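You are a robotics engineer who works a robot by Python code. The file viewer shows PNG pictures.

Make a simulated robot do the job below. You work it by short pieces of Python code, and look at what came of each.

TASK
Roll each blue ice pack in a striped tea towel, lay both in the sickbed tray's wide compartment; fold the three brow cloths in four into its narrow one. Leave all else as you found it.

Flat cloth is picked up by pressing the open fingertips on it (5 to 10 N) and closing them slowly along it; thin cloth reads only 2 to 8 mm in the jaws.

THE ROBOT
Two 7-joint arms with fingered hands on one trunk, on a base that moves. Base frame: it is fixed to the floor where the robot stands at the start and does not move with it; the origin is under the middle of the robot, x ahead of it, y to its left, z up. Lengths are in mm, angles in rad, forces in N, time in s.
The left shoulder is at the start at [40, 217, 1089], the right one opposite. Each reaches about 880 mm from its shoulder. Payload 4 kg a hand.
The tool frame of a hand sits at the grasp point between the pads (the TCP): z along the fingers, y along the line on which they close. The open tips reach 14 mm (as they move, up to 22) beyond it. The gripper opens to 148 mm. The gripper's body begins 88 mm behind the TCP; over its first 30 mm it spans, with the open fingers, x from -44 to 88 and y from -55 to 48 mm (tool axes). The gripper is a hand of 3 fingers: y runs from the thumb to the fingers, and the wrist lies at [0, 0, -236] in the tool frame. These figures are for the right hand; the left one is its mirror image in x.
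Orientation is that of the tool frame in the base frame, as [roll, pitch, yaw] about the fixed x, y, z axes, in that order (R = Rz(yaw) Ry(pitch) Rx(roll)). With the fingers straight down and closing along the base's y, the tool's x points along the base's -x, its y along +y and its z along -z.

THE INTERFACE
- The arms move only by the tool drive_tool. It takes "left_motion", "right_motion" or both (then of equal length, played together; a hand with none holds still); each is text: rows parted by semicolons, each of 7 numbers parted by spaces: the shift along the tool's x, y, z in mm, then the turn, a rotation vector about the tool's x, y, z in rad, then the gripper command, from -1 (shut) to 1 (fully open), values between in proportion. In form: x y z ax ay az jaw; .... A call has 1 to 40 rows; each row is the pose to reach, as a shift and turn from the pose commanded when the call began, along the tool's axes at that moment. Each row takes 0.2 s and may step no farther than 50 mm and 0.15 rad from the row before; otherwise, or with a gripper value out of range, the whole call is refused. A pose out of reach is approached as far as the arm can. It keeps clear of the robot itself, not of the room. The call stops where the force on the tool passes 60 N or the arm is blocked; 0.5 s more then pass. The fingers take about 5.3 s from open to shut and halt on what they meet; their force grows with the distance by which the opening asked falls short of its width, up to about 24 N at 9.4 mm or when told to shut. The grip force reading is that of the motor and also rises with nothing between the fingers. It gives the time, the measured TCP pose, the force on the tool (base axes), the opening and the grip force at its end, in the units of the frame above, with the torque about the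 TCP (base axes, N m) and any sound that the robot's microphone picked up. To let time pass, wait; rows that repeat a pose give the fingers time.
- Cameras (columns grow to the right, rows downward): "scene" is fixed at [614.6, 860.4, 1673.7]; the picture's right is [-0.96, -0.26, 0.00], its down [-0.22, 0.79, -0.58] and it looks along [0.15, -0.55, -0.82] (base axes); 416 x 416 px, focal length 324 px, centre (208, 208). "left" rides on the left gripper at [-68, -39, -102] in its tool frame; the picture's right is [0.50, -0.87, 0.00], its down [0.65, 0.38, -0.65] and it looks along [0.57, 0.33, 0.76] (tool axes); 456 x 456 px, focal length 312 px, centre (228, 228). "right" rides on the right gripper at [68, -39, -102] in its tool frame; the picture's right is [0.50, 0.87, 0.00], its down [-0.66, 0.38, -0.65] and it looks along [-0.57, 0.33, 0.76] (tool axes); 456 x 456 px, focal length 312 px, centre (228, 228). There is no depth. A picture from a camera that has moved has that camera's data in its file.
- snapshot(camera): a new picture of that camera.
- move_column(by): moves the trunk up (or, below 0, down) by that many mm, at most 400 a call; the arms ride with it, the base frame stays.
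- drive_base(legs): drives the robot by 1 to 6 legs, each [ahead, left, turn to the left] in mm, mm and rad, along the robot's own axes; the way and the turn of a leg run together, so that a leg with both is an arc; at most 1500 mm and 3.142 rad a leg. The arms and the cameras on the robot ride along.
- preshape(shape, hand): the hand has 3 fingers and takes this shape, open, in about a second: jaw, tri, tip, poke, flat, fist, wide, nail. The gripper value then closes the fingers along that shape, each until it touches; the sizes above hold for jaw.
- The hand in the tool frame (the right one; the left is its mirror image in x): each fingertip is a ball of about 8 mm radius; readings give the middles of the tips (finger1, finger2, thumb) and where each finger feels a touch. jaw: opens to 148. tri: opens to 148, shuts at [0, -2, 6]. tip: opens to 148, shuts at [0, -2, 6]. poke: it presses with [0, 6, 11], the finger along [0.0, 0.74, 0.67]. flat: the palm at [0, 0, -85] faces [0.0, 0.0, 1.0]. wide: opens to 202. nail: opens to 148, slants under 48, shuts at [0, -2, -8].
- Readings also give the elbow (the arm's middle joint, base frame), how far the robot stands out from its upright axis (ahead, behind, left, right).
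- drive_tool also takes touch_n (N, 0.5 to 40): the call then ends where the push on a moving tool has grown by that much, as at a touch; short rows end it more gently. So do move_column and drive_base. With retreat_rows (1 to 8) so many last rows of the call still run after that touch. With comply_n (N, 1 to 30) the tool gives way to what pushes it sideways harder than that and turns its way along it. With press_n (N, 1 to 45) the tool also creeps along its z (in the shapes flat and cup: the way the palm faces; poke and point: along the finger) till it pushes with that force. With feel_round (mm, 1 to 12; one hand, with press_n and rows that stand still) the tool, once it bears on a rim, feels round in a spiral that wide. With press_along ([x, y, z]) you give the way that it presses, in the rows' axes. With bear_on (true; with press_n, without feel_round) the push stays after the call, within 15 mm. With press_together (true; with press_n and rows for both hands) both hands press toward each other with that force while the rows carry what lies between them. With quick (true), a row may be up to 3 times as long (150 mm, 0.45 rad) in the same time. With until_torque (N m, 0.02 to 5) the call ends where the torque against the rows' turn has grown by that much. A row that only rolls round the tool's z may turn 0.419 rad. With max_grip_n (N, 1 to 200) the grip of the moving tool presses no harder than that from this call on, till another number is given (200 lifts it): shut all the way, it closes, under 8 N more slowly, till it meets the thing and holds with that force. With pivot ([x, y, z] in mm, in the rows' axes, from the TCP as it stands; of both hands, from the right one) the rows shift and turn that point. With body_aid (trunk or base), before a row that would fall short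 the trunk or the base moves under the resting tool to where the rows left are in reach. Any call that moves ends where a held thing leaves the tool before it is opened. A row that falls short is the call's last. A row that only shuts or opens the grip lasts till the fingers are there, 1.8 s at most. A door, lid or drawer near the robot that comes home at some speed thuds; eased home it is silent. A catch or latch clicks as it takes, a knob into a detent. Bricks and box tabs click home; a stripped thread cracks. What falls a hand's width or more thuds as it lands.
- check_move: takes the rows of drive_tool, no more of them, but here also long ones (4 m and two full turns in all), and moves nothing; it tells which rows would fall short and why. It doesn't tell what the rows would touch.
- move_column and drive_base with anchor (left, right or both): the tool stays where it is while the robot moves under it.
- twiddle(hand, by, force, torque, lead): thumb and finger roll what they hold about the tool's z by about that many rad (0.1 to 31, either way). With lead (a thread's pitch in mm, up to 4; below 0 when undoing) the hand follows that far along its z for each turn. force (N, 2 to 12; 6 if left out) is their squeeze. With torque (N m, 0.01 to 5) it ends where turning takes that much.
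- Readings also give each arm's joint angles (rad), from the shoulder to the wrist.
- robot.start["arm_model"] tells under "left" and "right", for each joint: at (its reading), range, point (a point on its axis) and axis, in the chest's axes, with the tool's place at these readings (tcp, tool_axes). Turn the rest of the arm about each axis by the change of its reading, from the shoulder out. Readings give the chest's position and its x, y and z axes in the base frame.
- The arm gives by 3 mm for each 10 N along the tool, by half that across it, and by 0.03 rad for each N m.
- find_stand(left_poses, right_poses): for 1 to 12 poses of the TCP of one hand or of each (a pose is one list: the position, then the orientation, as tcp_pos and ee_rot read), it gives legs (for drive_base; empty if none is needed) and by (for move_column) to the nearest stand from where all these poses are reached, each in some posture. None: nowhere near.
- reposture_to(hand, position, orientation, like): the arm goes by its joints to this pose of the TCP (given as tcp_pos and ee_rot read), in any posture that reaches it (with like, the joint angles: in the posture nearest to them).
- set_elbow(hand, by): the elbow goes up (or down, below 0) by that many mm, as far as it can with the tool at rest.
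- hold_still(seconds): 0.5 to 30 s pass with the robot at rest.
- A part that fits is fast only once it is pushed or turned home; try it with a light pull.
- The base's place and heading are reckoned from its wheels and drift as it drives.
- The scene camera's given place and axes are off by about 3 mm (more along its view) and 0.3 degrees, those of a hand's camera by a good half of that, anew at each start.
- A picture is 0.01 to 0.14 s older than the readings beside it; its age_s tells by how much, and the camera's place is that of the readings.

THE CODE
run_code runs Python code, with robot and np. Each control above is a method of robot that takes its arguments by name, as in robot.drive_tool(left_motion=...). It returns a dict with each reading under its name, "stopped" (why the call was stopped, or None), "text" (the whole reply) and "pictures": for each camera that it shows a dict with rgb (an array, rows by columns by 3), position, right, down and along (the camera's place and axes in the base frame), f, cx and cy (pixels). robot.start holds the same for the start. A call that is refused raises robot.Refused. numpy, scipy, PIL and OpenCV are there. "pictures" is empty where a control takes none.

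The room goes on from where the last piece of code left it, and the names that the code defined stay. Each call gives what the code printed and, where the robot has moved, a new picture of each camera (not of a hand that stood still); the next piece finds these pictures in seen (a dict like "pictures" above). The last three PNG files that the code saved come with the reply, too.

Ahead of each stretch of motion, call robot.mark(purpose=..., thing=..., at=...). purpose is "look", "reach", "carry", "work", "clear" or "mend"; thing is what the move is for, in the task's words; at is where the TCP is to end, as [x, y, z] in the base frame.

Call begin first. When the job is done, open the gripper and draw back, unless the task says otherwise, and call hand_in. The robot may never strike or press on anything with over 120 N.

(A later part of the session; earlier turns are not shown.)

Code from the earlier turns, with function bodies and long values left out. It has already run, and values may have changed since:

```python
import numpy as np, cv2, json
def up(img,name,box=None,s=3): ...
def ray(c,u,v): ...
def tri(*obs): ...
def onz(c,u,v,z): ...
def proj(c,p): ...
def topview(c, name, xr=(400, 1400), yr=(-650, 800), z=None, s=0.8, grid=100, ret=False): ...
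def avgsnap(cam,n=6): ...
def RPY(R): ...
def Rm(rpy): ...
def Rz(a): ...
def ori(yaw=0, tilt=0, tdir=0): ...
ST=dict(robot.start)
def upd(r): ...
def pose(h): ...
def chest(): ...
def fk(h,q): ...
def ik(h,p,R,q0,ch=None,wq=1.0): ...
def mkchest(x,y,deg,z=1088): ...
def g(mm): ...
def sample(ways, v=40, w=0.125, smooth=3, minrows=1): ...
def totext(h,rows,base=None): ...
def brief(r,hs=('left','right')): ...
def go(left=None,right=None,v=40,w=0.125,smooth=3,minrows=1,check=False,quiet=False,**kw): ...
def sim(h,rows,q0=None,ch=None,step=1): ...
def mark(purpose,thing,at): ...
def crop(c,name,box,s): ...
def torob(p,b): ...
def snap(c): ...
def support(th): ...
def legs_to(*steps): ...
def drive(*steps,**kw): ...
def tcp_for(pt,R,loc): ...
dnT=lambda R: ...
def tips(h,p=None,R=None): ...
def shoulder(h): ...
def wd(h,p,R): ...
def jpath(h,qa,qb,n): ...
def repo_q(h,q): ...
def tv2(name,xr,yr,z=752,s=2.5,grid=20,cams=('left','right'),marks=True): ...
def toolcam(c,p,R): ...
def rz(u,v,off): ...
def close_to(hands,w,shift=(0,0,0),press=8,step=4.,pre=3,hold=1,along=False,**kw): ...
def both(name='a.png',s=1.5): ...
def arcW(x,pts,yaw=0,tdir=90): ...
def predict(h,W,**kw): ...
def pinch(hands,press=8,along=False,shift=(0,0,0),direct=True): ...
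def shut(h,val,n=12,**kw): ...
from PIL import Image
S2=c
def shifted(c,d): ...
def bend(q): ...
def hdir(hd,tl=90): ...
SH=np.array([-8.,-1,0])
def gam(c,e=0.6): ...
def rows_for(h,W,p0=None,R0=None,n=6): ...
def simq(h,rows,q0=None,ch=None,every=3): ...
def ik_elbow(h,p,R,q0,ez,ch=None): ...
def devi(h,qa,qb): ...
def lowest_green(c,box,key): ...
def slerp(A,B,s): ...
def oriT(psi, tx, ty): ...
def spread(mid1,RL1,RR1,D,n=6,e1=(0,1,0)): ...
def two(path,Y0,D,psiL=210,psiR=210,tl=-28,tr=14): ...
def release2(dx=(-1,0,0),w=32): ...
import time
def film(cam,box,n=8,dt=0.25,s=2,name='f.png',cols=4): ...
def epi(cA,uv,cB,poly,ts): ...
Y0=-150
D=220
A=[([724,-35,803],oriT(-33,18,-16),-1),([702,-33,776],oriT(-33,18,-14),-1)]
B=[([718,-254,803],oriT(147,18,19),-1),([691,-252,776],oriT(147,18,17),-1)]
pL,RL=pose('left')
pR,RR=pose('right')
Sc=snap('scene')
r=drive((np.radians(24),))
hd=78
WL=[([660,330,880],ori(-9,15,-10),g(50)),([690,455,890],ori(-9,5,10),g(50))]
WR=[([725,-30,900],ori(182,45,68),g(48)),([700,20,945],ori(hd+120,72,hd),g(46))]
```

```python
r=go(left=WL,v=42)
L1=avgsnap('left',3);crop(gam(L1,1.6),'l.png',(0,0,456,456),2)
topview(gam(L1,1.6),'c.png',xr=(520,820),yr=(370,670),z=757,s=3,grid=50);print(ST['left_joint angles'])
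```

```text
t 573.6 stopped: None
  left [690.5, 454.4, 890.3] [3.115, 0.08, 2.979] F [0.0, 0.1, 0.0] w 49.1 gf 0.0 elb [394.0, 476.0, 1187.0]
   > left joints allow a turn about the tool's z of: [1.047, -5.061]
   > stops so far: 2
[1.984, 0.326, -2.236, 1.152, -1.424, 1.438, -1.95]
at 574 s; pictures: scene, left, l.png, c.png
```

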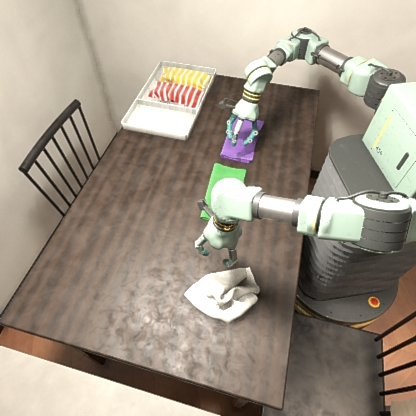

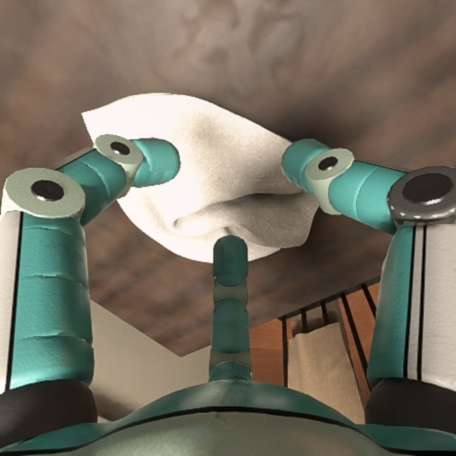

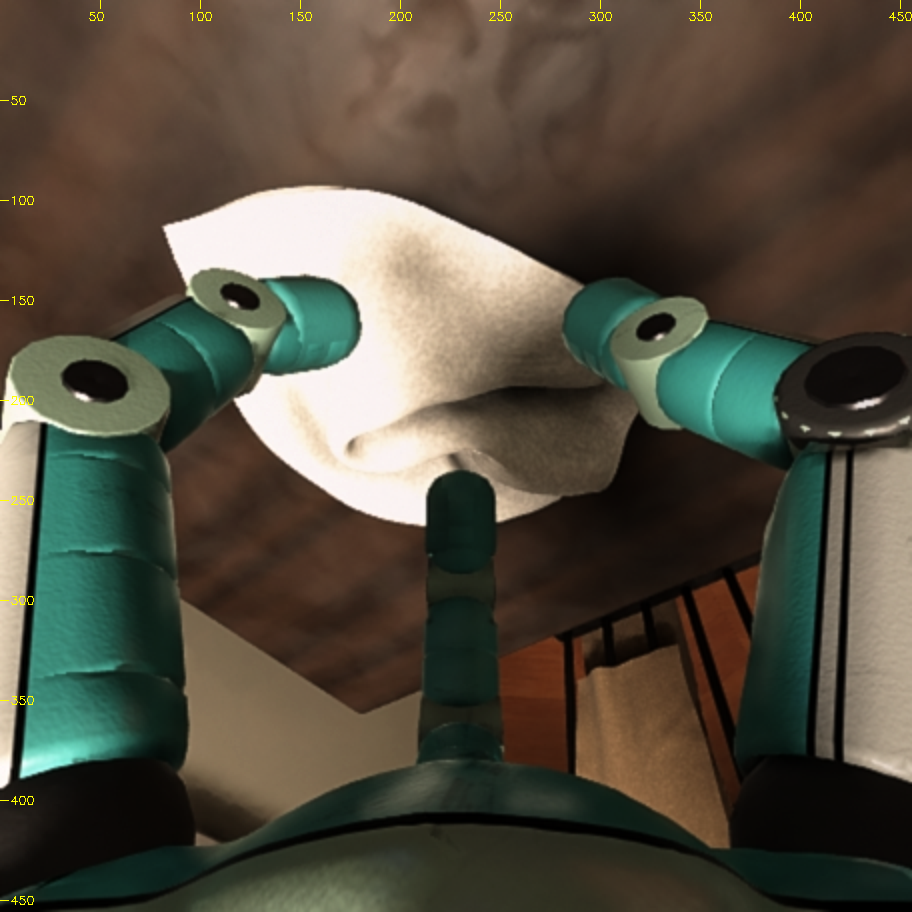

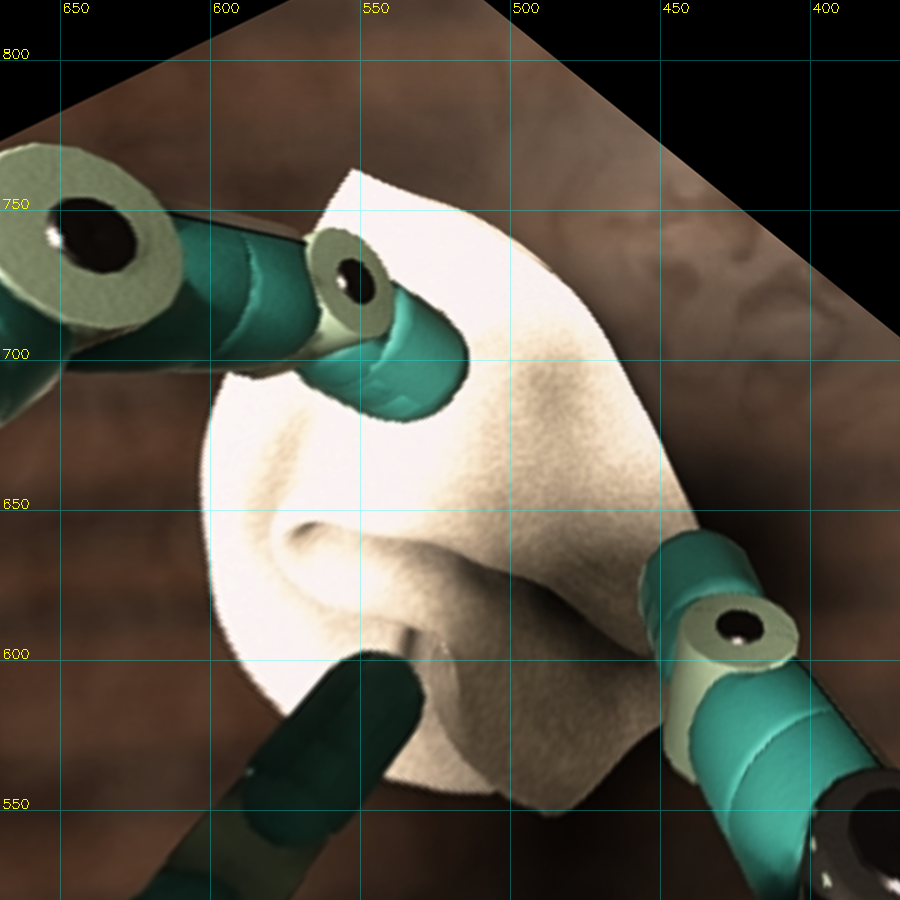

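```python
Sc=avgsnap('scene',12);crop(gam(Sc,1.5),'s.png',(175,255,270,330),11)
Ss=shifted(Sc,SH);print([np.round(proj(Ss,t),1) for t in tips('left')])
print('P1',tri((L1,81.5,113.5),(Ss,184,294.5)))
print('ridge',tri((L1,175,223),(Ss,221,300)),'tip',tri((L1,304,244),(Ss,260,290)))
R1=snap('right');crop(gam(R1,.8),'r.png',(0,0,456,456),1.5)
```

```text
[array([205.5, 251.3]), array([224.5, 259.8]), array([222.1, 241.2])]
P1 (array([763.5, 553. , 756.3]), [0.2, 0.2])
ridge (array([654.3, 550.3, 784.1]), [0.6, 0.6]) tip (array([551.7, 482.4, 761.1]), [0.7, 0.7])
at 574 s; pictures: s.png, r.png
```

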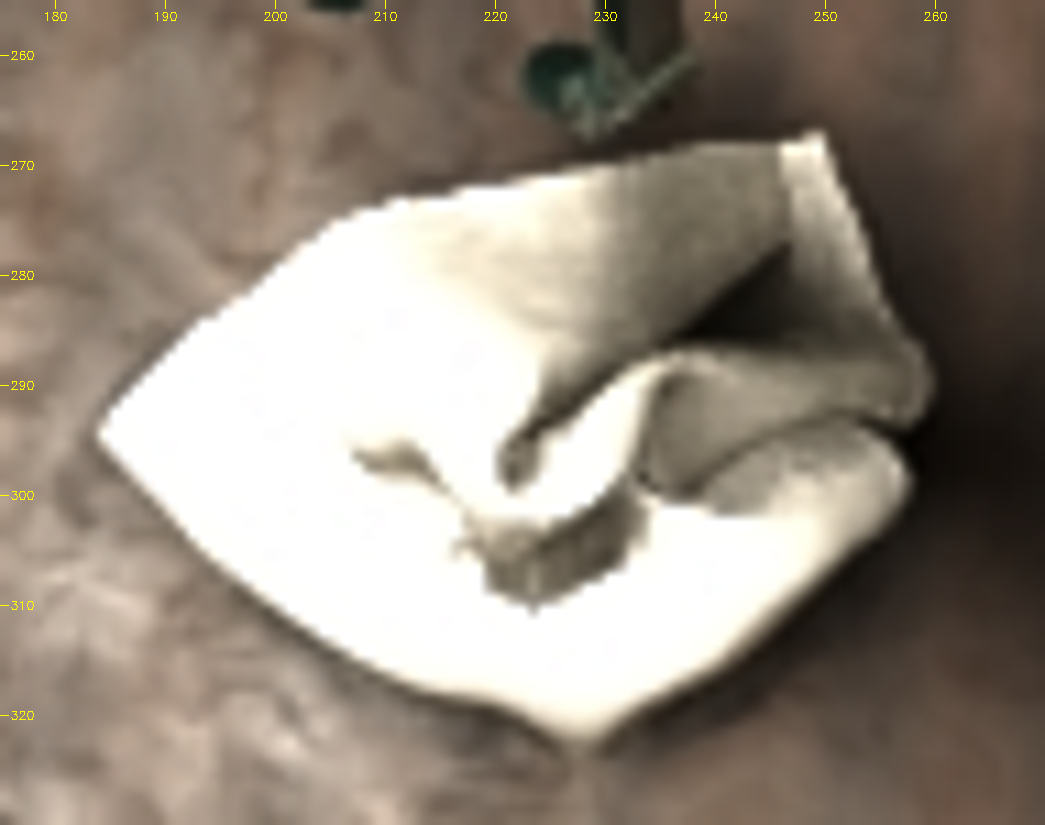

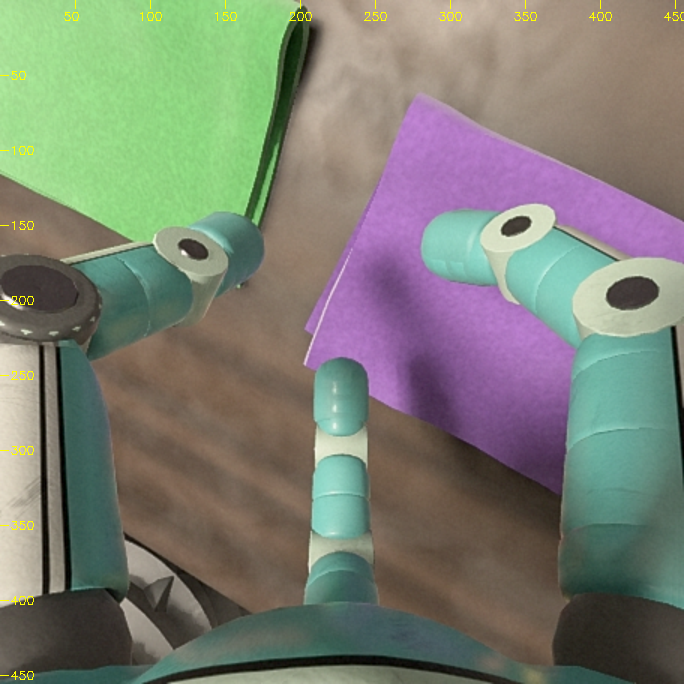

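```python
P2=np.array([597,417,0.]);dg=hdir(73)
WR=[([680,150,880],ori(195,22,65),g(48)),(P2-12*dg+[0,0,835],ori(223,28,73),g(46)),(P2+30*dg+[0,0,779],ori(223,30,73),g(44))]
simq('right',rows_for('right',WR),every=3)
WL=[([610,515,935],ori(0,35,-45),g(46)),([560,530,965],ori(12,66,-48),g(44))]
simq('left',rows_for('left',WL),every=3)
```

```text
[733.0, -7.0, 845.0] err 0.0 [1.46, 1.14, -1.44, 2.06, -2.07, 1.42, -0.54] elbow [604.0, -361.0, 1045.0]
[701.0, 87.0, 866.0] err 0.0 [1.56, 0.87, -1.48, 2.08, -2.17, 1.54, -0.49] elbow [652.0, -275.0, 1061.0]
[670.0, 178.0, 875.0] err 0.0 [1.61, 0.61, -1.52, 2.01, -2.23, 1.57, -0.5] elbow [675.0, -180.0, 1075.0]
[642.0, 264.0, 860.0] err 0.0 [1.59, 0.38, -1.55, 1.89, -2.29, 1.52, -0.52] elbow [674.0, -99.0, 1067.0]
[613.0, 349.0, 845.0] err 0.0 [1.56, 0.16, -1.58, 1.7, -2.32, 1.45, -0.61] elbow [656.0, -20.0, 1057.0]
[600.0, 426.0, 807.0] err 0.0 [1.48, -0.03, -1.61, 1.43, -2.34, 1.32, -0.73] elbow [624.0, 43.0, 1028.0]
[606.0, 446.0, 779.0] err 0.0 [1.42, -0.08, -1.62, 1.31, -2.36, 1.25, -0.76] elbow [612.0, 57.0, 1006.0]
[670.0, 470.0, 901.0] err 0.0 [1.99, 0.48, -2.18, 1.25, -1.38, 1.36, -1.94] elbow [358.0, 514.0, 1184.0]
[610.0, 515.0, 935.0] err 0.0 [1.97, 0.9, -2.02, 1.43, -1.18, 1.23, -2.02] elbow [236.0, 593.0, 1147.0]
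[572.0, 526.0, 958.0] err 0.0 [1.8, 1.13, -1.86, 1.45, -0.84, 1.19, -2.18] elbow [167.0, 615.0, 1097.0]
[560.0, 530.0, 965.0] err 0.0 [1.73, 1.19, -1.81, 1.46, -0.7, 1.19, -2.25] elbow [147.0, 617.0, 1082.0]
at 574 s; pictures: none, as the robot has not moved
```

```python
WL=[([615,505,935],ori(0,35,-45),g(46)),([565,520,965],ori(12,64,-48),g(44))]
mark('reach','white brow cloth',WR[1][0])
r=go(left=WL,right=WR[:2],v=42)
R1=avgsnap('right',2);L1=avgsnap('left',2)
crop(gam(R1,1.0),'r.png',(60,0,400,300),3);crop(gam(L1,1.2),'l.png',(0,0,456,456),2)
```

```text
t 577.8 stopped: None
  left [564.7, 520.5, 963.8] [-2.079, 0.464, -2.653] F [0.1, 2.2, 1.0] w 42.2 gf 0.0 elb [145.0, 620.0, 1081.0]
  right [594.4, 406.5, 833.7] [-2.882, -0.415, 0.691] F [-0.2, -0.8, 0.6] w 45.5 gf 0.0 elb [633.0, 28.0, 1051.0]
   > left joints allow a turn about the tool's z of: [0.873, -5.411]
   > right joints allow a turn about the tool's z of: [4.014, -2.618]
   > stops so far: 2
at 578 s; pictures: scene, right, left, r.png, l.png
```

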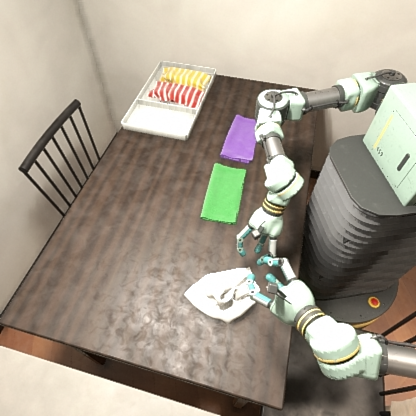

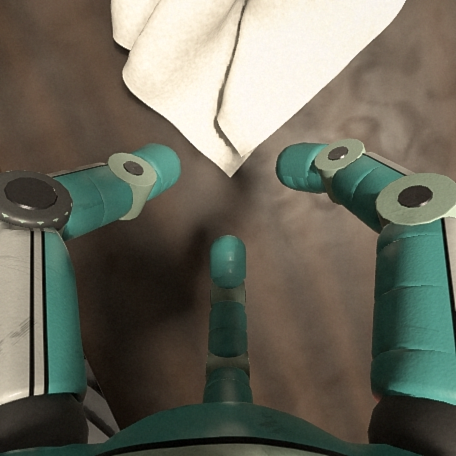

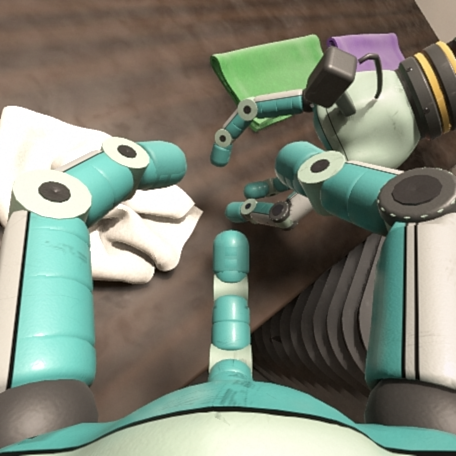

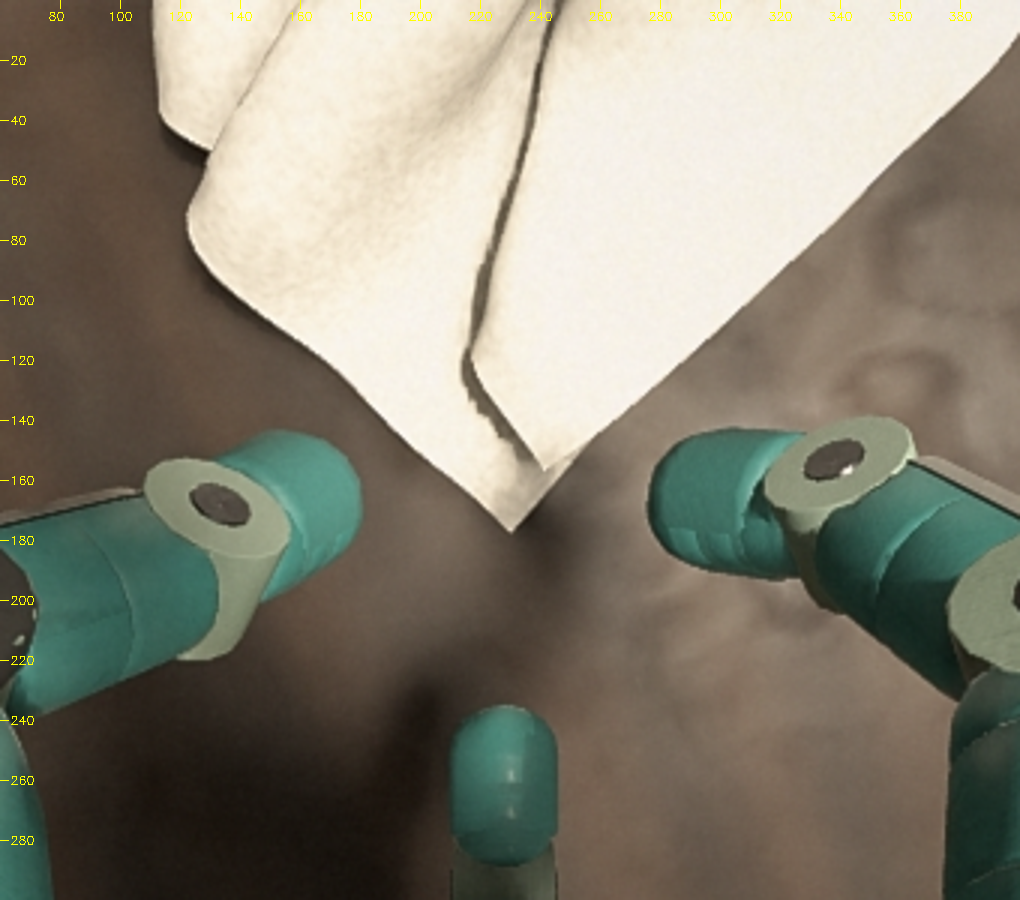

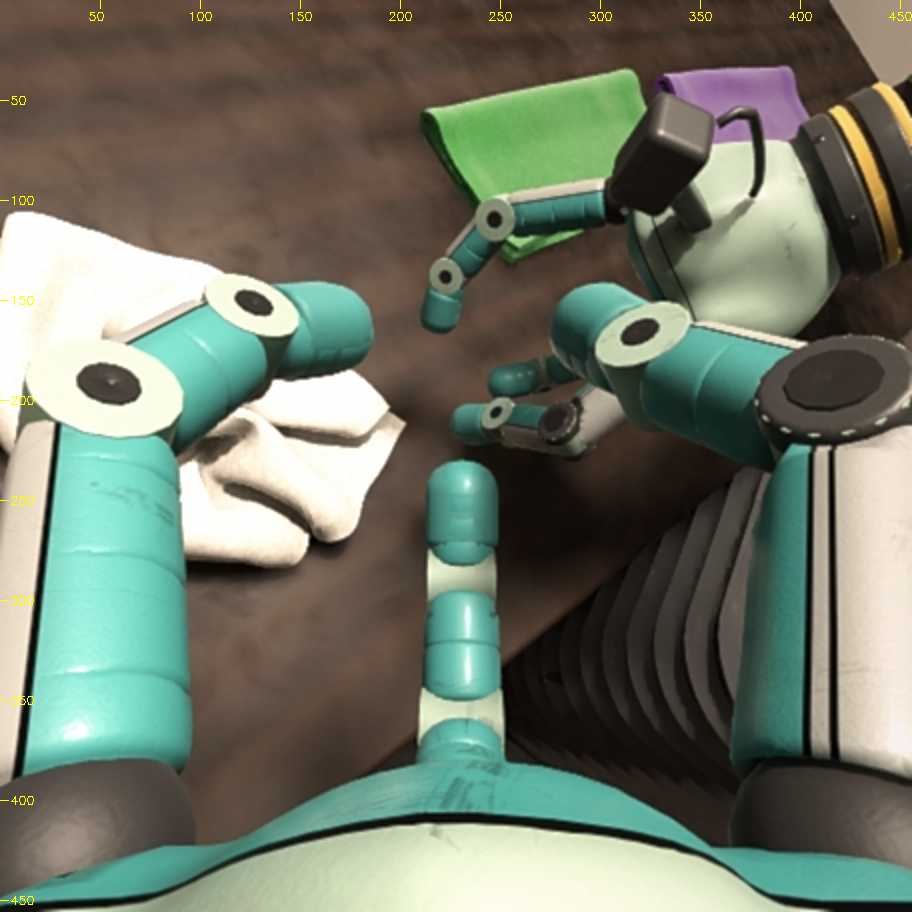

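```python
crop(gam(L1,1.8),'l.png',(80,165,220,295),7);crop(gam(R1,2.2),'r.png',(100,0,420,200),3.4)
print('upper',tri((R1,241,156),(L1,194.5,205)),'lower',tri((R1,230,177),(L1,202.5,212)))
print('knee',tri((R1,217,119),(L1,178,218)),'left fold',tri((R1,123,72),(L1,170,269)))
print('edge',tri((R1,400,10),(L1,108,135)))
```

```text
upper (array([607.7, 423.8, 772.8]), [0.7, 0.7]) lower (array([598.1, 413.6, 763.3]), [1.0, 1.0])
knee (array([601.5, 448. , 771.3]), [1.6, 1.6]) left fold (array([559.2, 485.2, 776.4]), [0.5, 0.5])
edge (array([711.9, 471.4, 770.4]), [1.1, 1.1])
at 578 s; pictures: l.png, r.png
```

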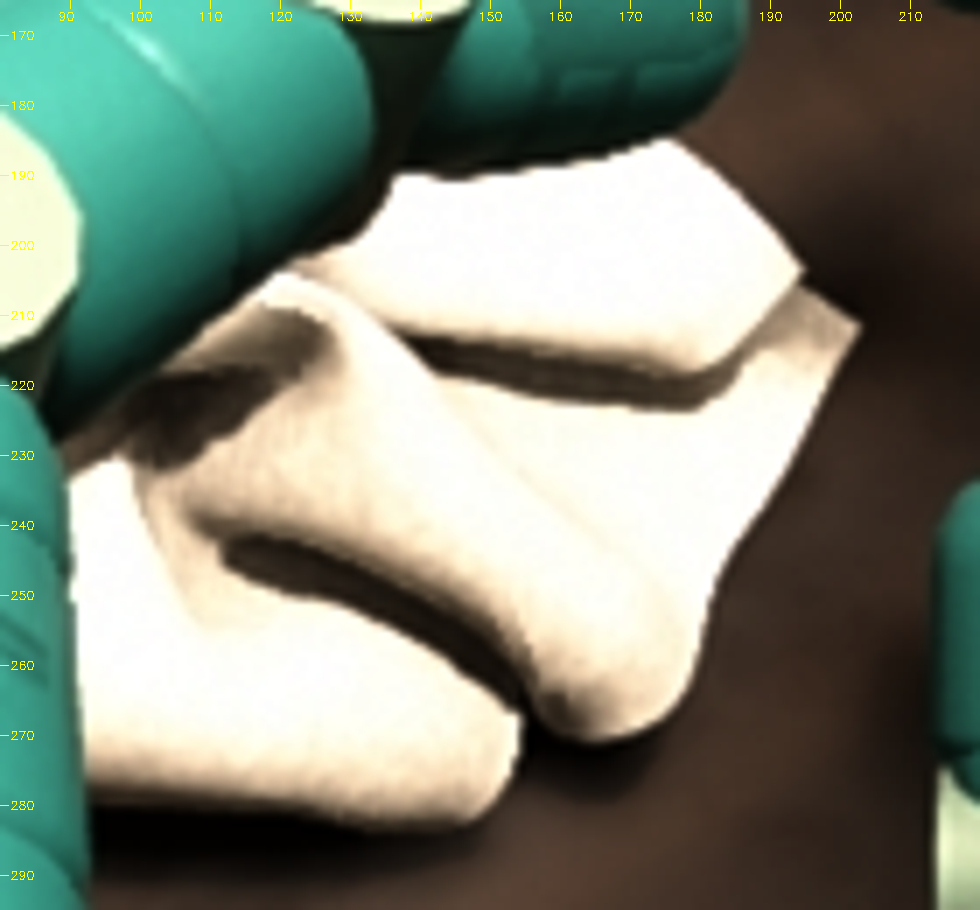

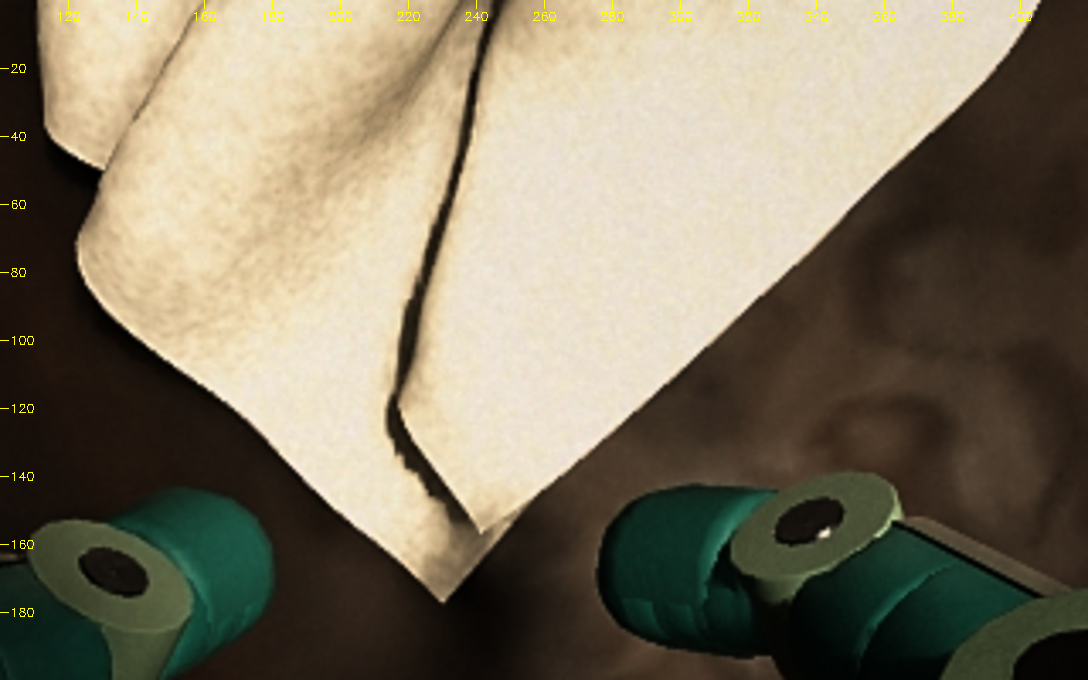

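```python
T=tips('right');im=np.array(Image.fromarray(gam(L1,.7)['rgb']).crop((190,120,290,240)).resize((800,960),Image.BICUBIC))
for t in T:
    u,v=proj(L1,t);rr=8*312/((t-np.array(L1['position']))@np.array(L1['along']));cv2.circle(im,(int((u-190)*8),int((v-120)*8)),int(rr*8),(255,0,255),1)
Image.fromarray(im).save('l.png')
im=np.array(Image.fromarray(gam(R1,.7)['rgb']).crop((110,120,350,300)).resize((960,720),Image.BICUBIC))
for t in T:
    u,v=proj(R1,t);rr=8*312/((t-np.array(R1['position']))@np.array(R1['along']));cv2.circle(im,(int((u-110)*4),int((v-120)*4)),int(rr*4),(255,0,255),1)
Image.fromarray(im).save('r.png')
Ss=shifted(S2,SH);print(tri((R1,230,177),(Ss,249.7,266.6)),tri((L1,202.5,212),(Ss,249.7,266.6)))
```

```text
(array([596.2, 412.4, 749.8]), [0.8, 0.8]) (array([595.4, 431.1, 790.6]), [1.1, 1.1])
at 578 s; pictures: l.png, r.png
```

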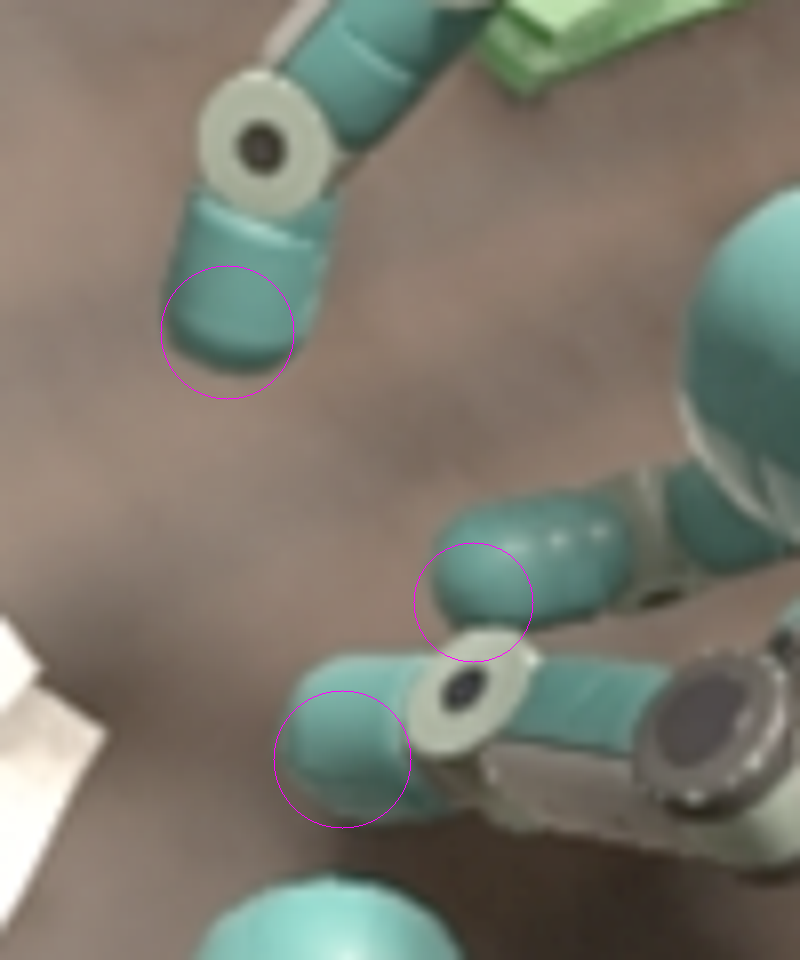

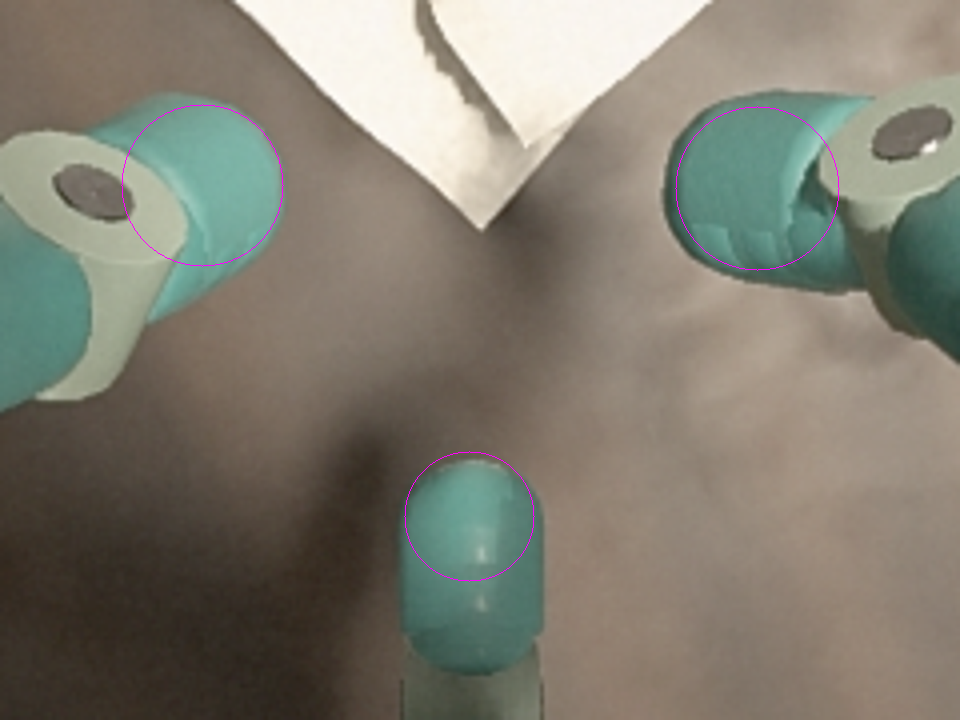

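```python
for n,a,b in (('upper',(241,156),(194.5,205)),('lower',(230,177),(202.5,212)),('knee',(217,119),(178,218)),('left fold',(123,72),(170,269)),('edge',(400,10),(108,135))):
    print(n,tri((R1,*a),(L1,b[0]-2,b[1]+4)))
for uv in ((185,135),(160,113)):
    print(epi(R1,uv,L1,np.array([(202.5,212),(194,230),(184,245),(180,256)])+[-2,4],np.arange(120,300,.5)))
for uv in ((270,130),(300,103),(340,70)):
    print(epi(R1,uv,L1,np.array([(194.5,204),(176,185),(108,135)])+[-2,4],np.arange(120,300,.5)))
```

```text
upper (array([607.2, 423.4, 763.4]), [0.3, 0.3])
lower (array([597.2, 412.7, 752.7]), [0.2, 0.2])
knee (array([600.7, 448.7, 763.1]), [0.8, 0.8])
left fold (array([557.3, 487. , 770.4]), [0.0, 0.0])
edge (array([713.2, 472.7, 764.6]), [0.7, 0.7])
(array([578.4, 445.6, 760.9]), np.float64(0.0))
(array([567.9, 462.4, 759.6]), np.float64(0.0))
(array([627.6, 432.7, 769.9]), np.float64(0.0))
(array([647.9, 441.9, 769.9]), np.float64(0.1))
(array([675.8, 452.8, 764.1]), np.float64(0.1))
at 578 s; pictures: none, as the robot has not moved
```

```python
dg=hdir(102);Pp=np.array([620,443.,0]);RB=ori(252,30,102)
W=[(Pp-13*dg+[0,0,800],RB,g(44)),(Pp-13*dg+[0,0,783],RB,g(44)),(Pp+12*dg+[0,0,783],RB,g(44))]
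predict('right',W)
mark('reach','white brow cloth',W[-1][0])
r=go(right=W,v=[20,9,6],smooth=2)
print(tips('right'))
R2=snap('right');crop(gam(R2,2),'r.png',(90,70,370,330),3.6)
L2=snap('left');crop(gam(L2,1.5),'l.png',(110,140,260,280),6)
```

```text
right elbow end [ 608.   62. 1003.] min z [ 608.   62. 1003.] min y [ 634.   27. 1032.] max y 62.0 err 0.0 q [1.4, -0.09, -1.53, 1.05, -1.94, 1.2, -1.64]
t 580.7 stopped: None
  right [617.3, 454.6, 783.4] [-2.868, -0.45, 1.197] F [0.4, -0.3, 0.4] w 43.8 gf 0.1 elb [612.0, 58.0, 1009.0]
   > right joints allow a turn about the tool's z of: [5.061, -1.396]
   > stops so far: 2
[[639.7 474.7 785.4]
 [622.5 432.  762.8]
 [588.3 464.7 785.1]]
at 581 s; pictures: scene, right, r.png, l.png
```

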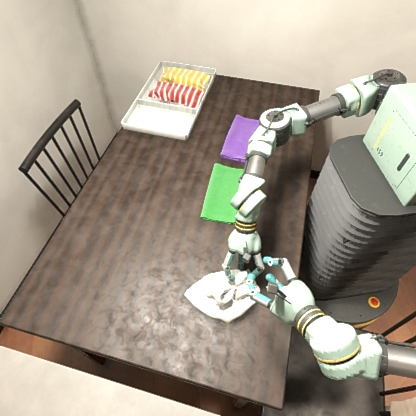

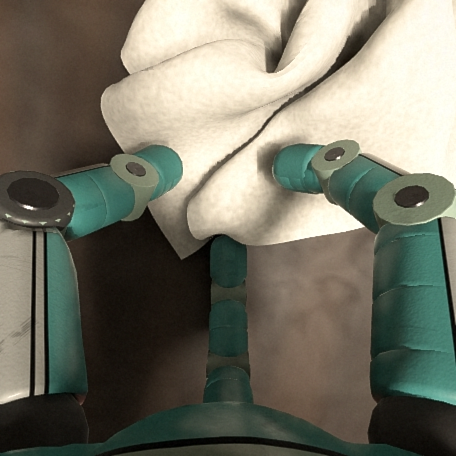

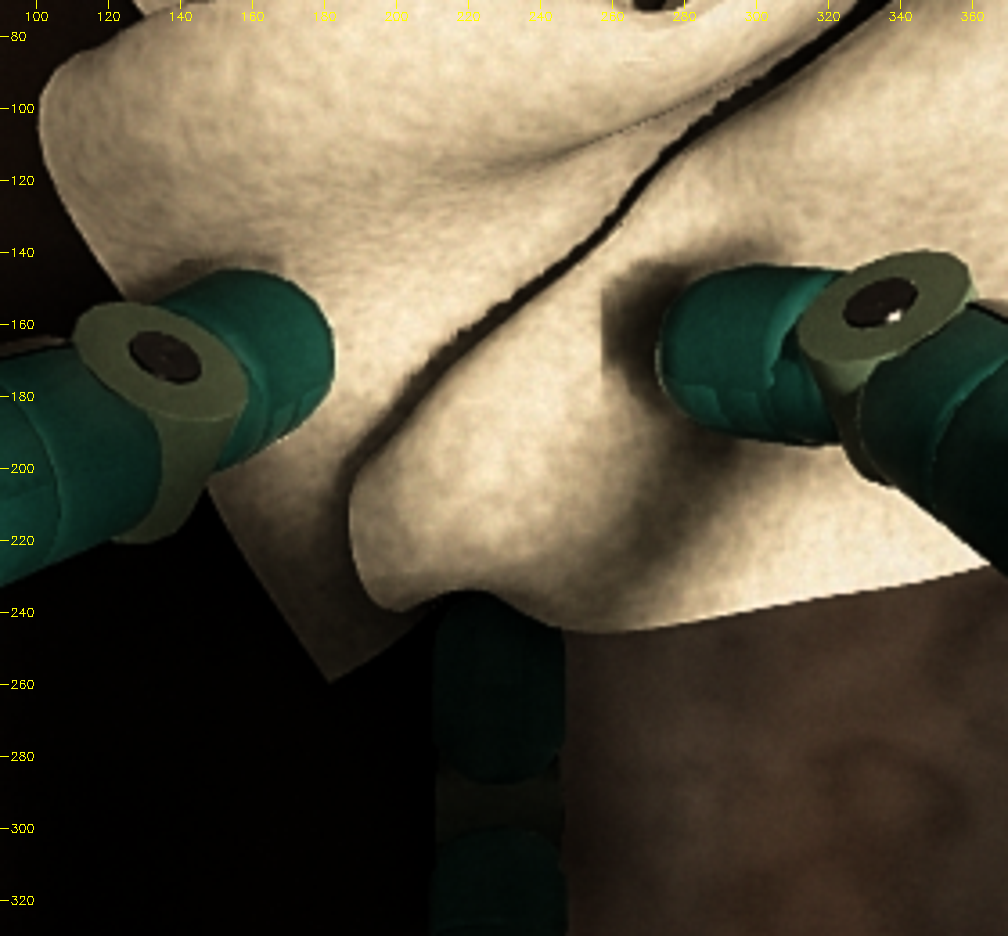

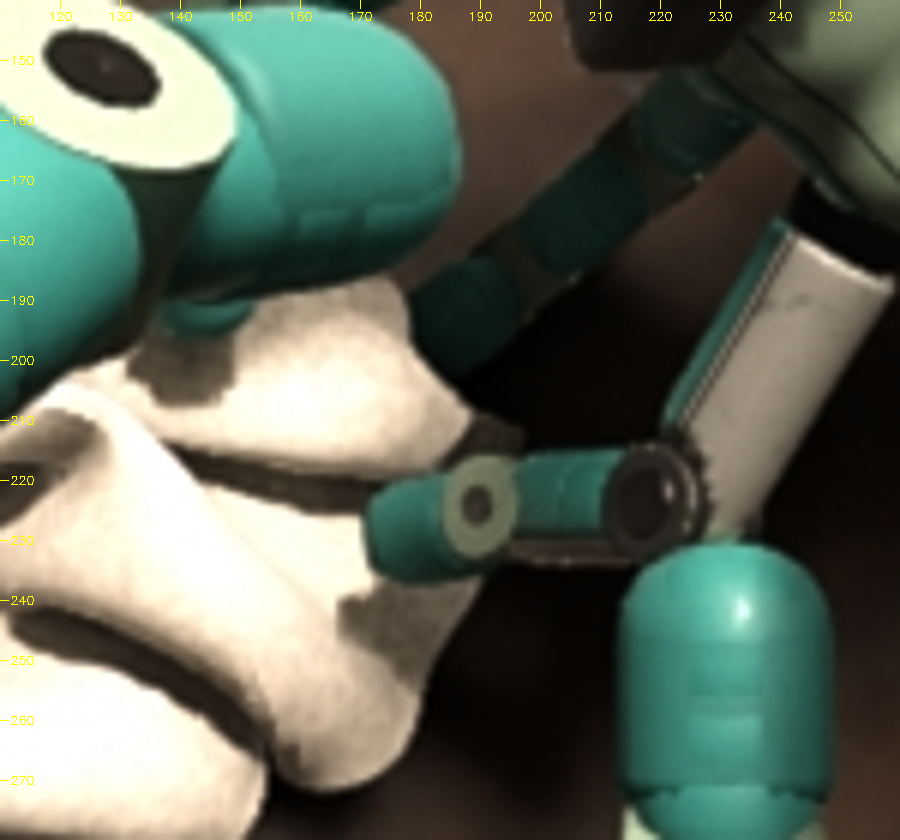

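```python
lone=np.array([622.5,432,0]);RB=ori(252,10,102);P=lone+28*dg+[0,0,773]
predict('right',[(P,RB,g(44))])
mark('reach','white brow cloth',P)
r=go(right=[(P,RB,g(44))],v=8,w=0.1,smooth=2);print(tips('right'))
r=close_to(['right'],0,shift=-4*dg+[0,0,-2],press=0,step=6,pre=0,hold=3,max_grip_n=14)
print(ST['right_fingertips'])
R2=snap('right');crop(gam(R2,1.5),'r.png',(90,70,370,330),3.6)
```

```text
right elbow end [ 542.  141. 1026.] min z [ 605.   69. 1011.] min y [ 605.   69. 1011.] max y 141.0 err 9.5 q [1.46, -0.37, -1.57, 0.59, -2.06, 1.58, -1.92]
t 583.0 stopped: None
  right [616.4, 457.6, 774.0] [-3.037, -0.175, 1.25] F [0.1, 0.5, 0.6] w 44.0 gf 0.0 elb [540.0, 141.0, 1031.0]
   > right joints allow a turn about the tool's z of: [5.061, -1.047]
   > stops so far: 2
[[638.8 477.6 771. ]
 [622.6 429.8 761.7]
 [587.4 467.5 770.9]]
t 586.1 stopped: None
  right [616.9, 454.1, 771.9] [-3.037, -0.175, 1.25] F [0.0, 0.5, 1.2] w 16.5 gf 14.4 elb [546.0, 136.0, 1030.0]
   > right joints allow a turn about the tool's z of: [5.061, -1.047]
   > stops so far: 2
[[10.1, 5.4, 2.7], [-7.9, 4.8, 2.5], [0.1, -12.3, 4.5]]
at 586 s; pictures: scene, right, r.png
```

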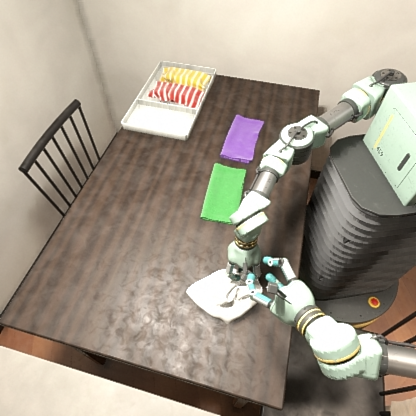

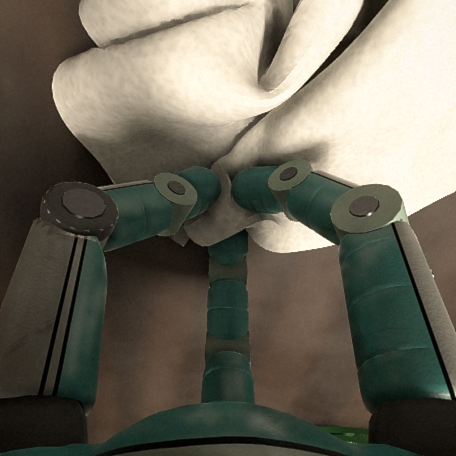

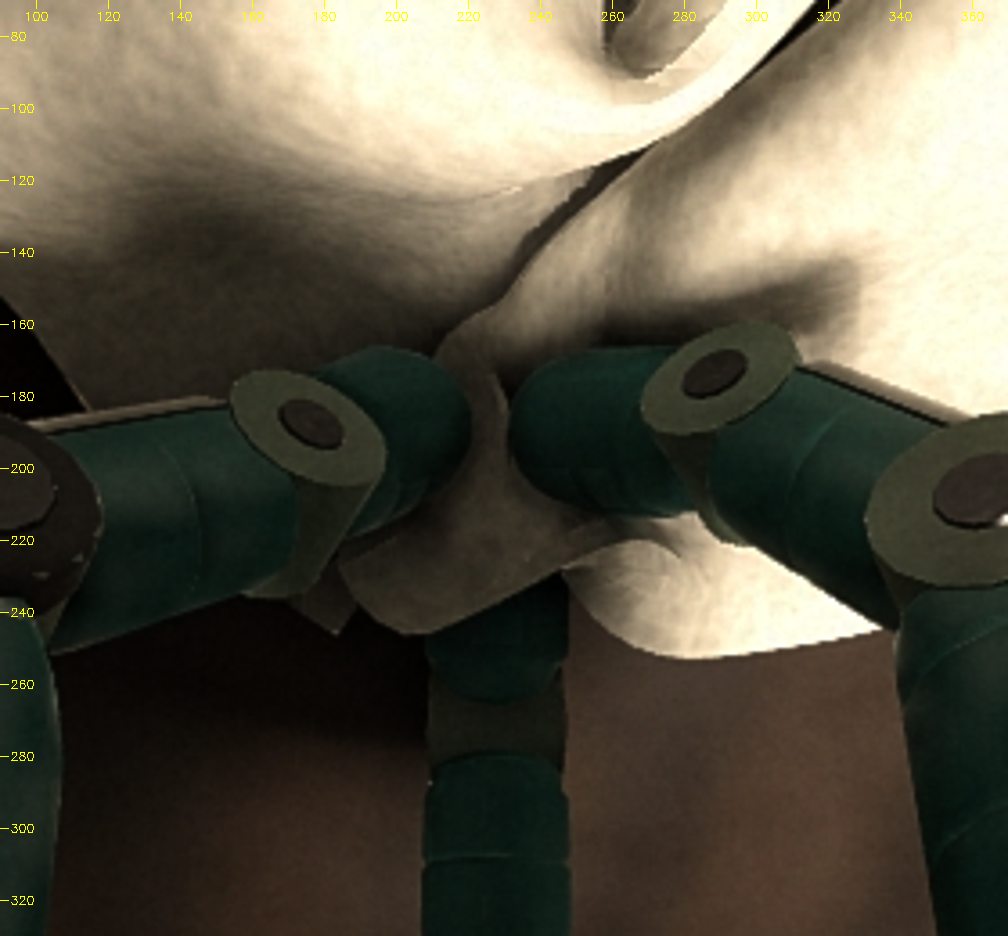

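```python
W=[([640,395,792],ori(250,14,90),-1),([685,340,900],ori(245,18,70),-1),([715,315,1125],ori(240,22,55),-1)]
predict('right',W)
mark('carry','white brow cloth',[715,315,1125])
r=go(right=W,v=[22,30,32],smooth=4)
time.sleep(2)
L1=snap('left');crop(gam(L1,1.2),'l.png',(0,0,456,456),2)
Sc=snap('scene');crop(gam(Sc,1.3),'s.png',(170,110,290,270),6)
```

```text
right elbow end [ 601.  -10. 1242.] min z [ 556.  128. 1029.] min y [ 626.  -15. 1198.] max y 128.0 err 0.0 q [2.08, 0.09, -1.52, 1.02, -1.95, 1.89, -1.82]
t 591.0 stopped: None
  right [713.6, 316.0, 1125.2] [3.1, -0.379, 1.056] F [-0.1, -0.4, -0.7] w 15.8 gf 13.9 elb [600.0, -13.0, 1244.0]
   > right joints allow a turn about the tool's z of: [5.061, -1.222]
   > stops so far: 2
at 593 s; pictures: scene, right, l.png, s.png
```

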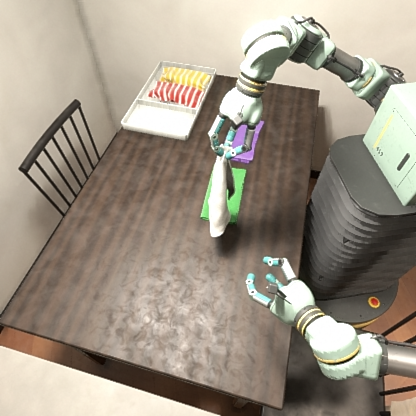

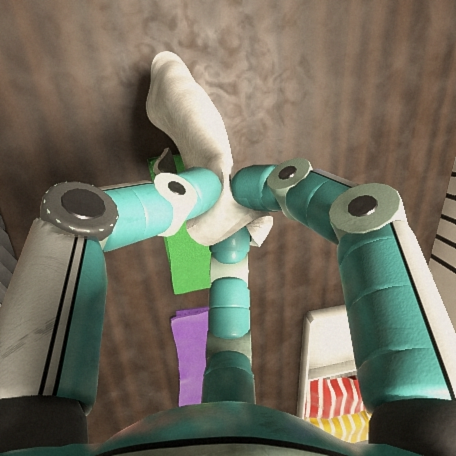

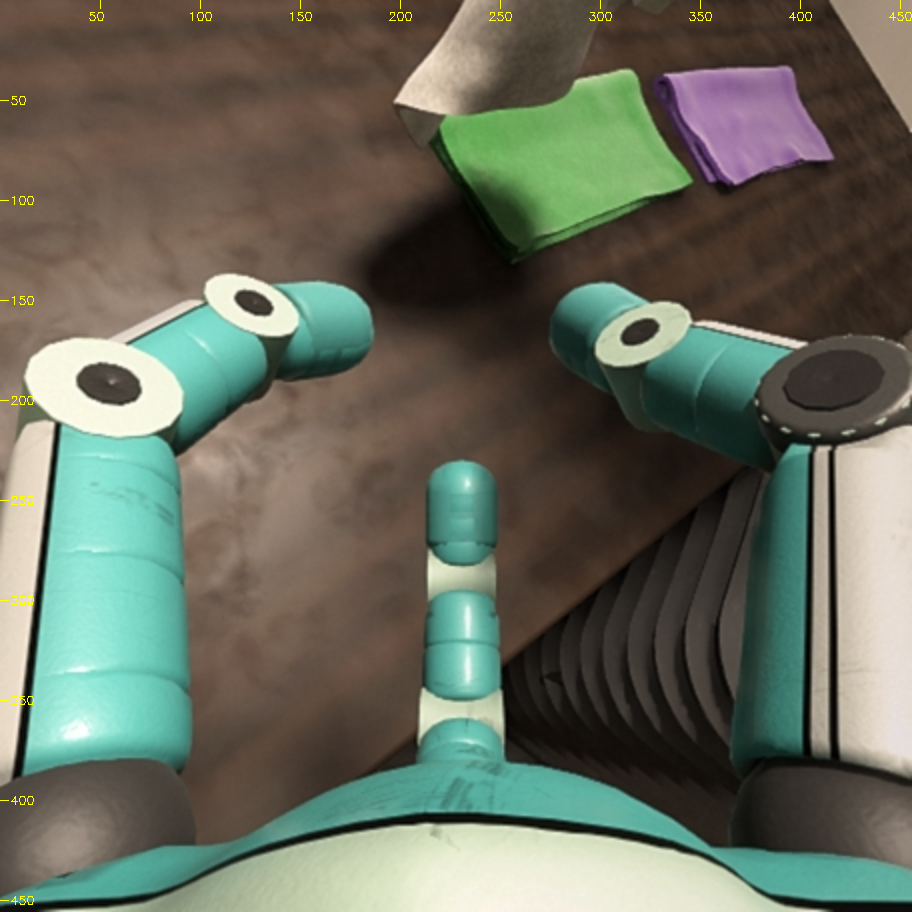

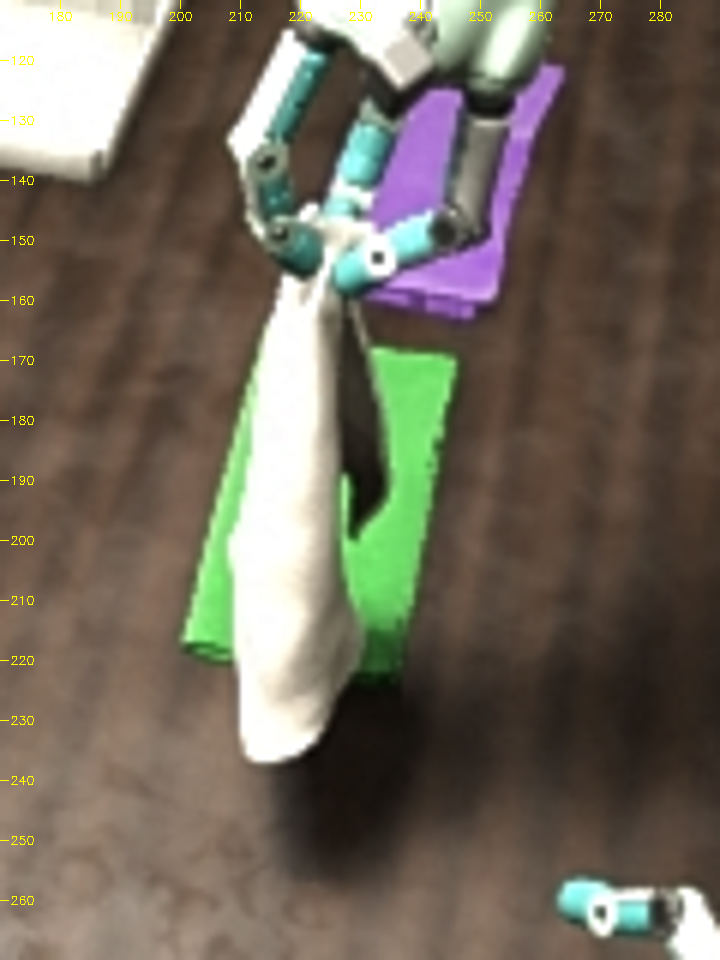

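```python
hd=-48;W=[([592,450,965],ori(hd+60,82,hd),g(42))];predict('left',W)
mark('reach','white brow cloth',W[0][0])
r=go(left=W,v=30,smooth=2)
L1=avgsnap('left',2);crop(gam(L1,.9),'l.png',(100,0,400,230),3.6)
R1=avgsnap('right',2);crop(gam(R1,1.0),'r.png',(110,30,310,270),4)
Sc=avgsnap('scene',6);crop(gam(Sc,1.2),'s.png',(195,140,255,245),10)
```

```text
left elbow end [ 159.  619. 1036.] min z [ 159.  619. 1036.] min y [ 159.  619. 1036.] max y 621.0 err 0.0 q [1.42, 1.15, -1.57, 1.66, -0.36, 0.86, -2.36]
t 594.7 stopped: None
  left [592.2, 450.3, 965.0] [-1.731, 0.52, -2.487] F [-0.2, 2.9, 1.6] w 40.7 gf 0.1 elb [156.0, 619.0, 1040.0]
   > left joints allow a turn about the tool's z of: [1.047, -5.934]
   > stops so far: 2
at 595 s; pictures: scene, left, l.png, r.png, s.png
```

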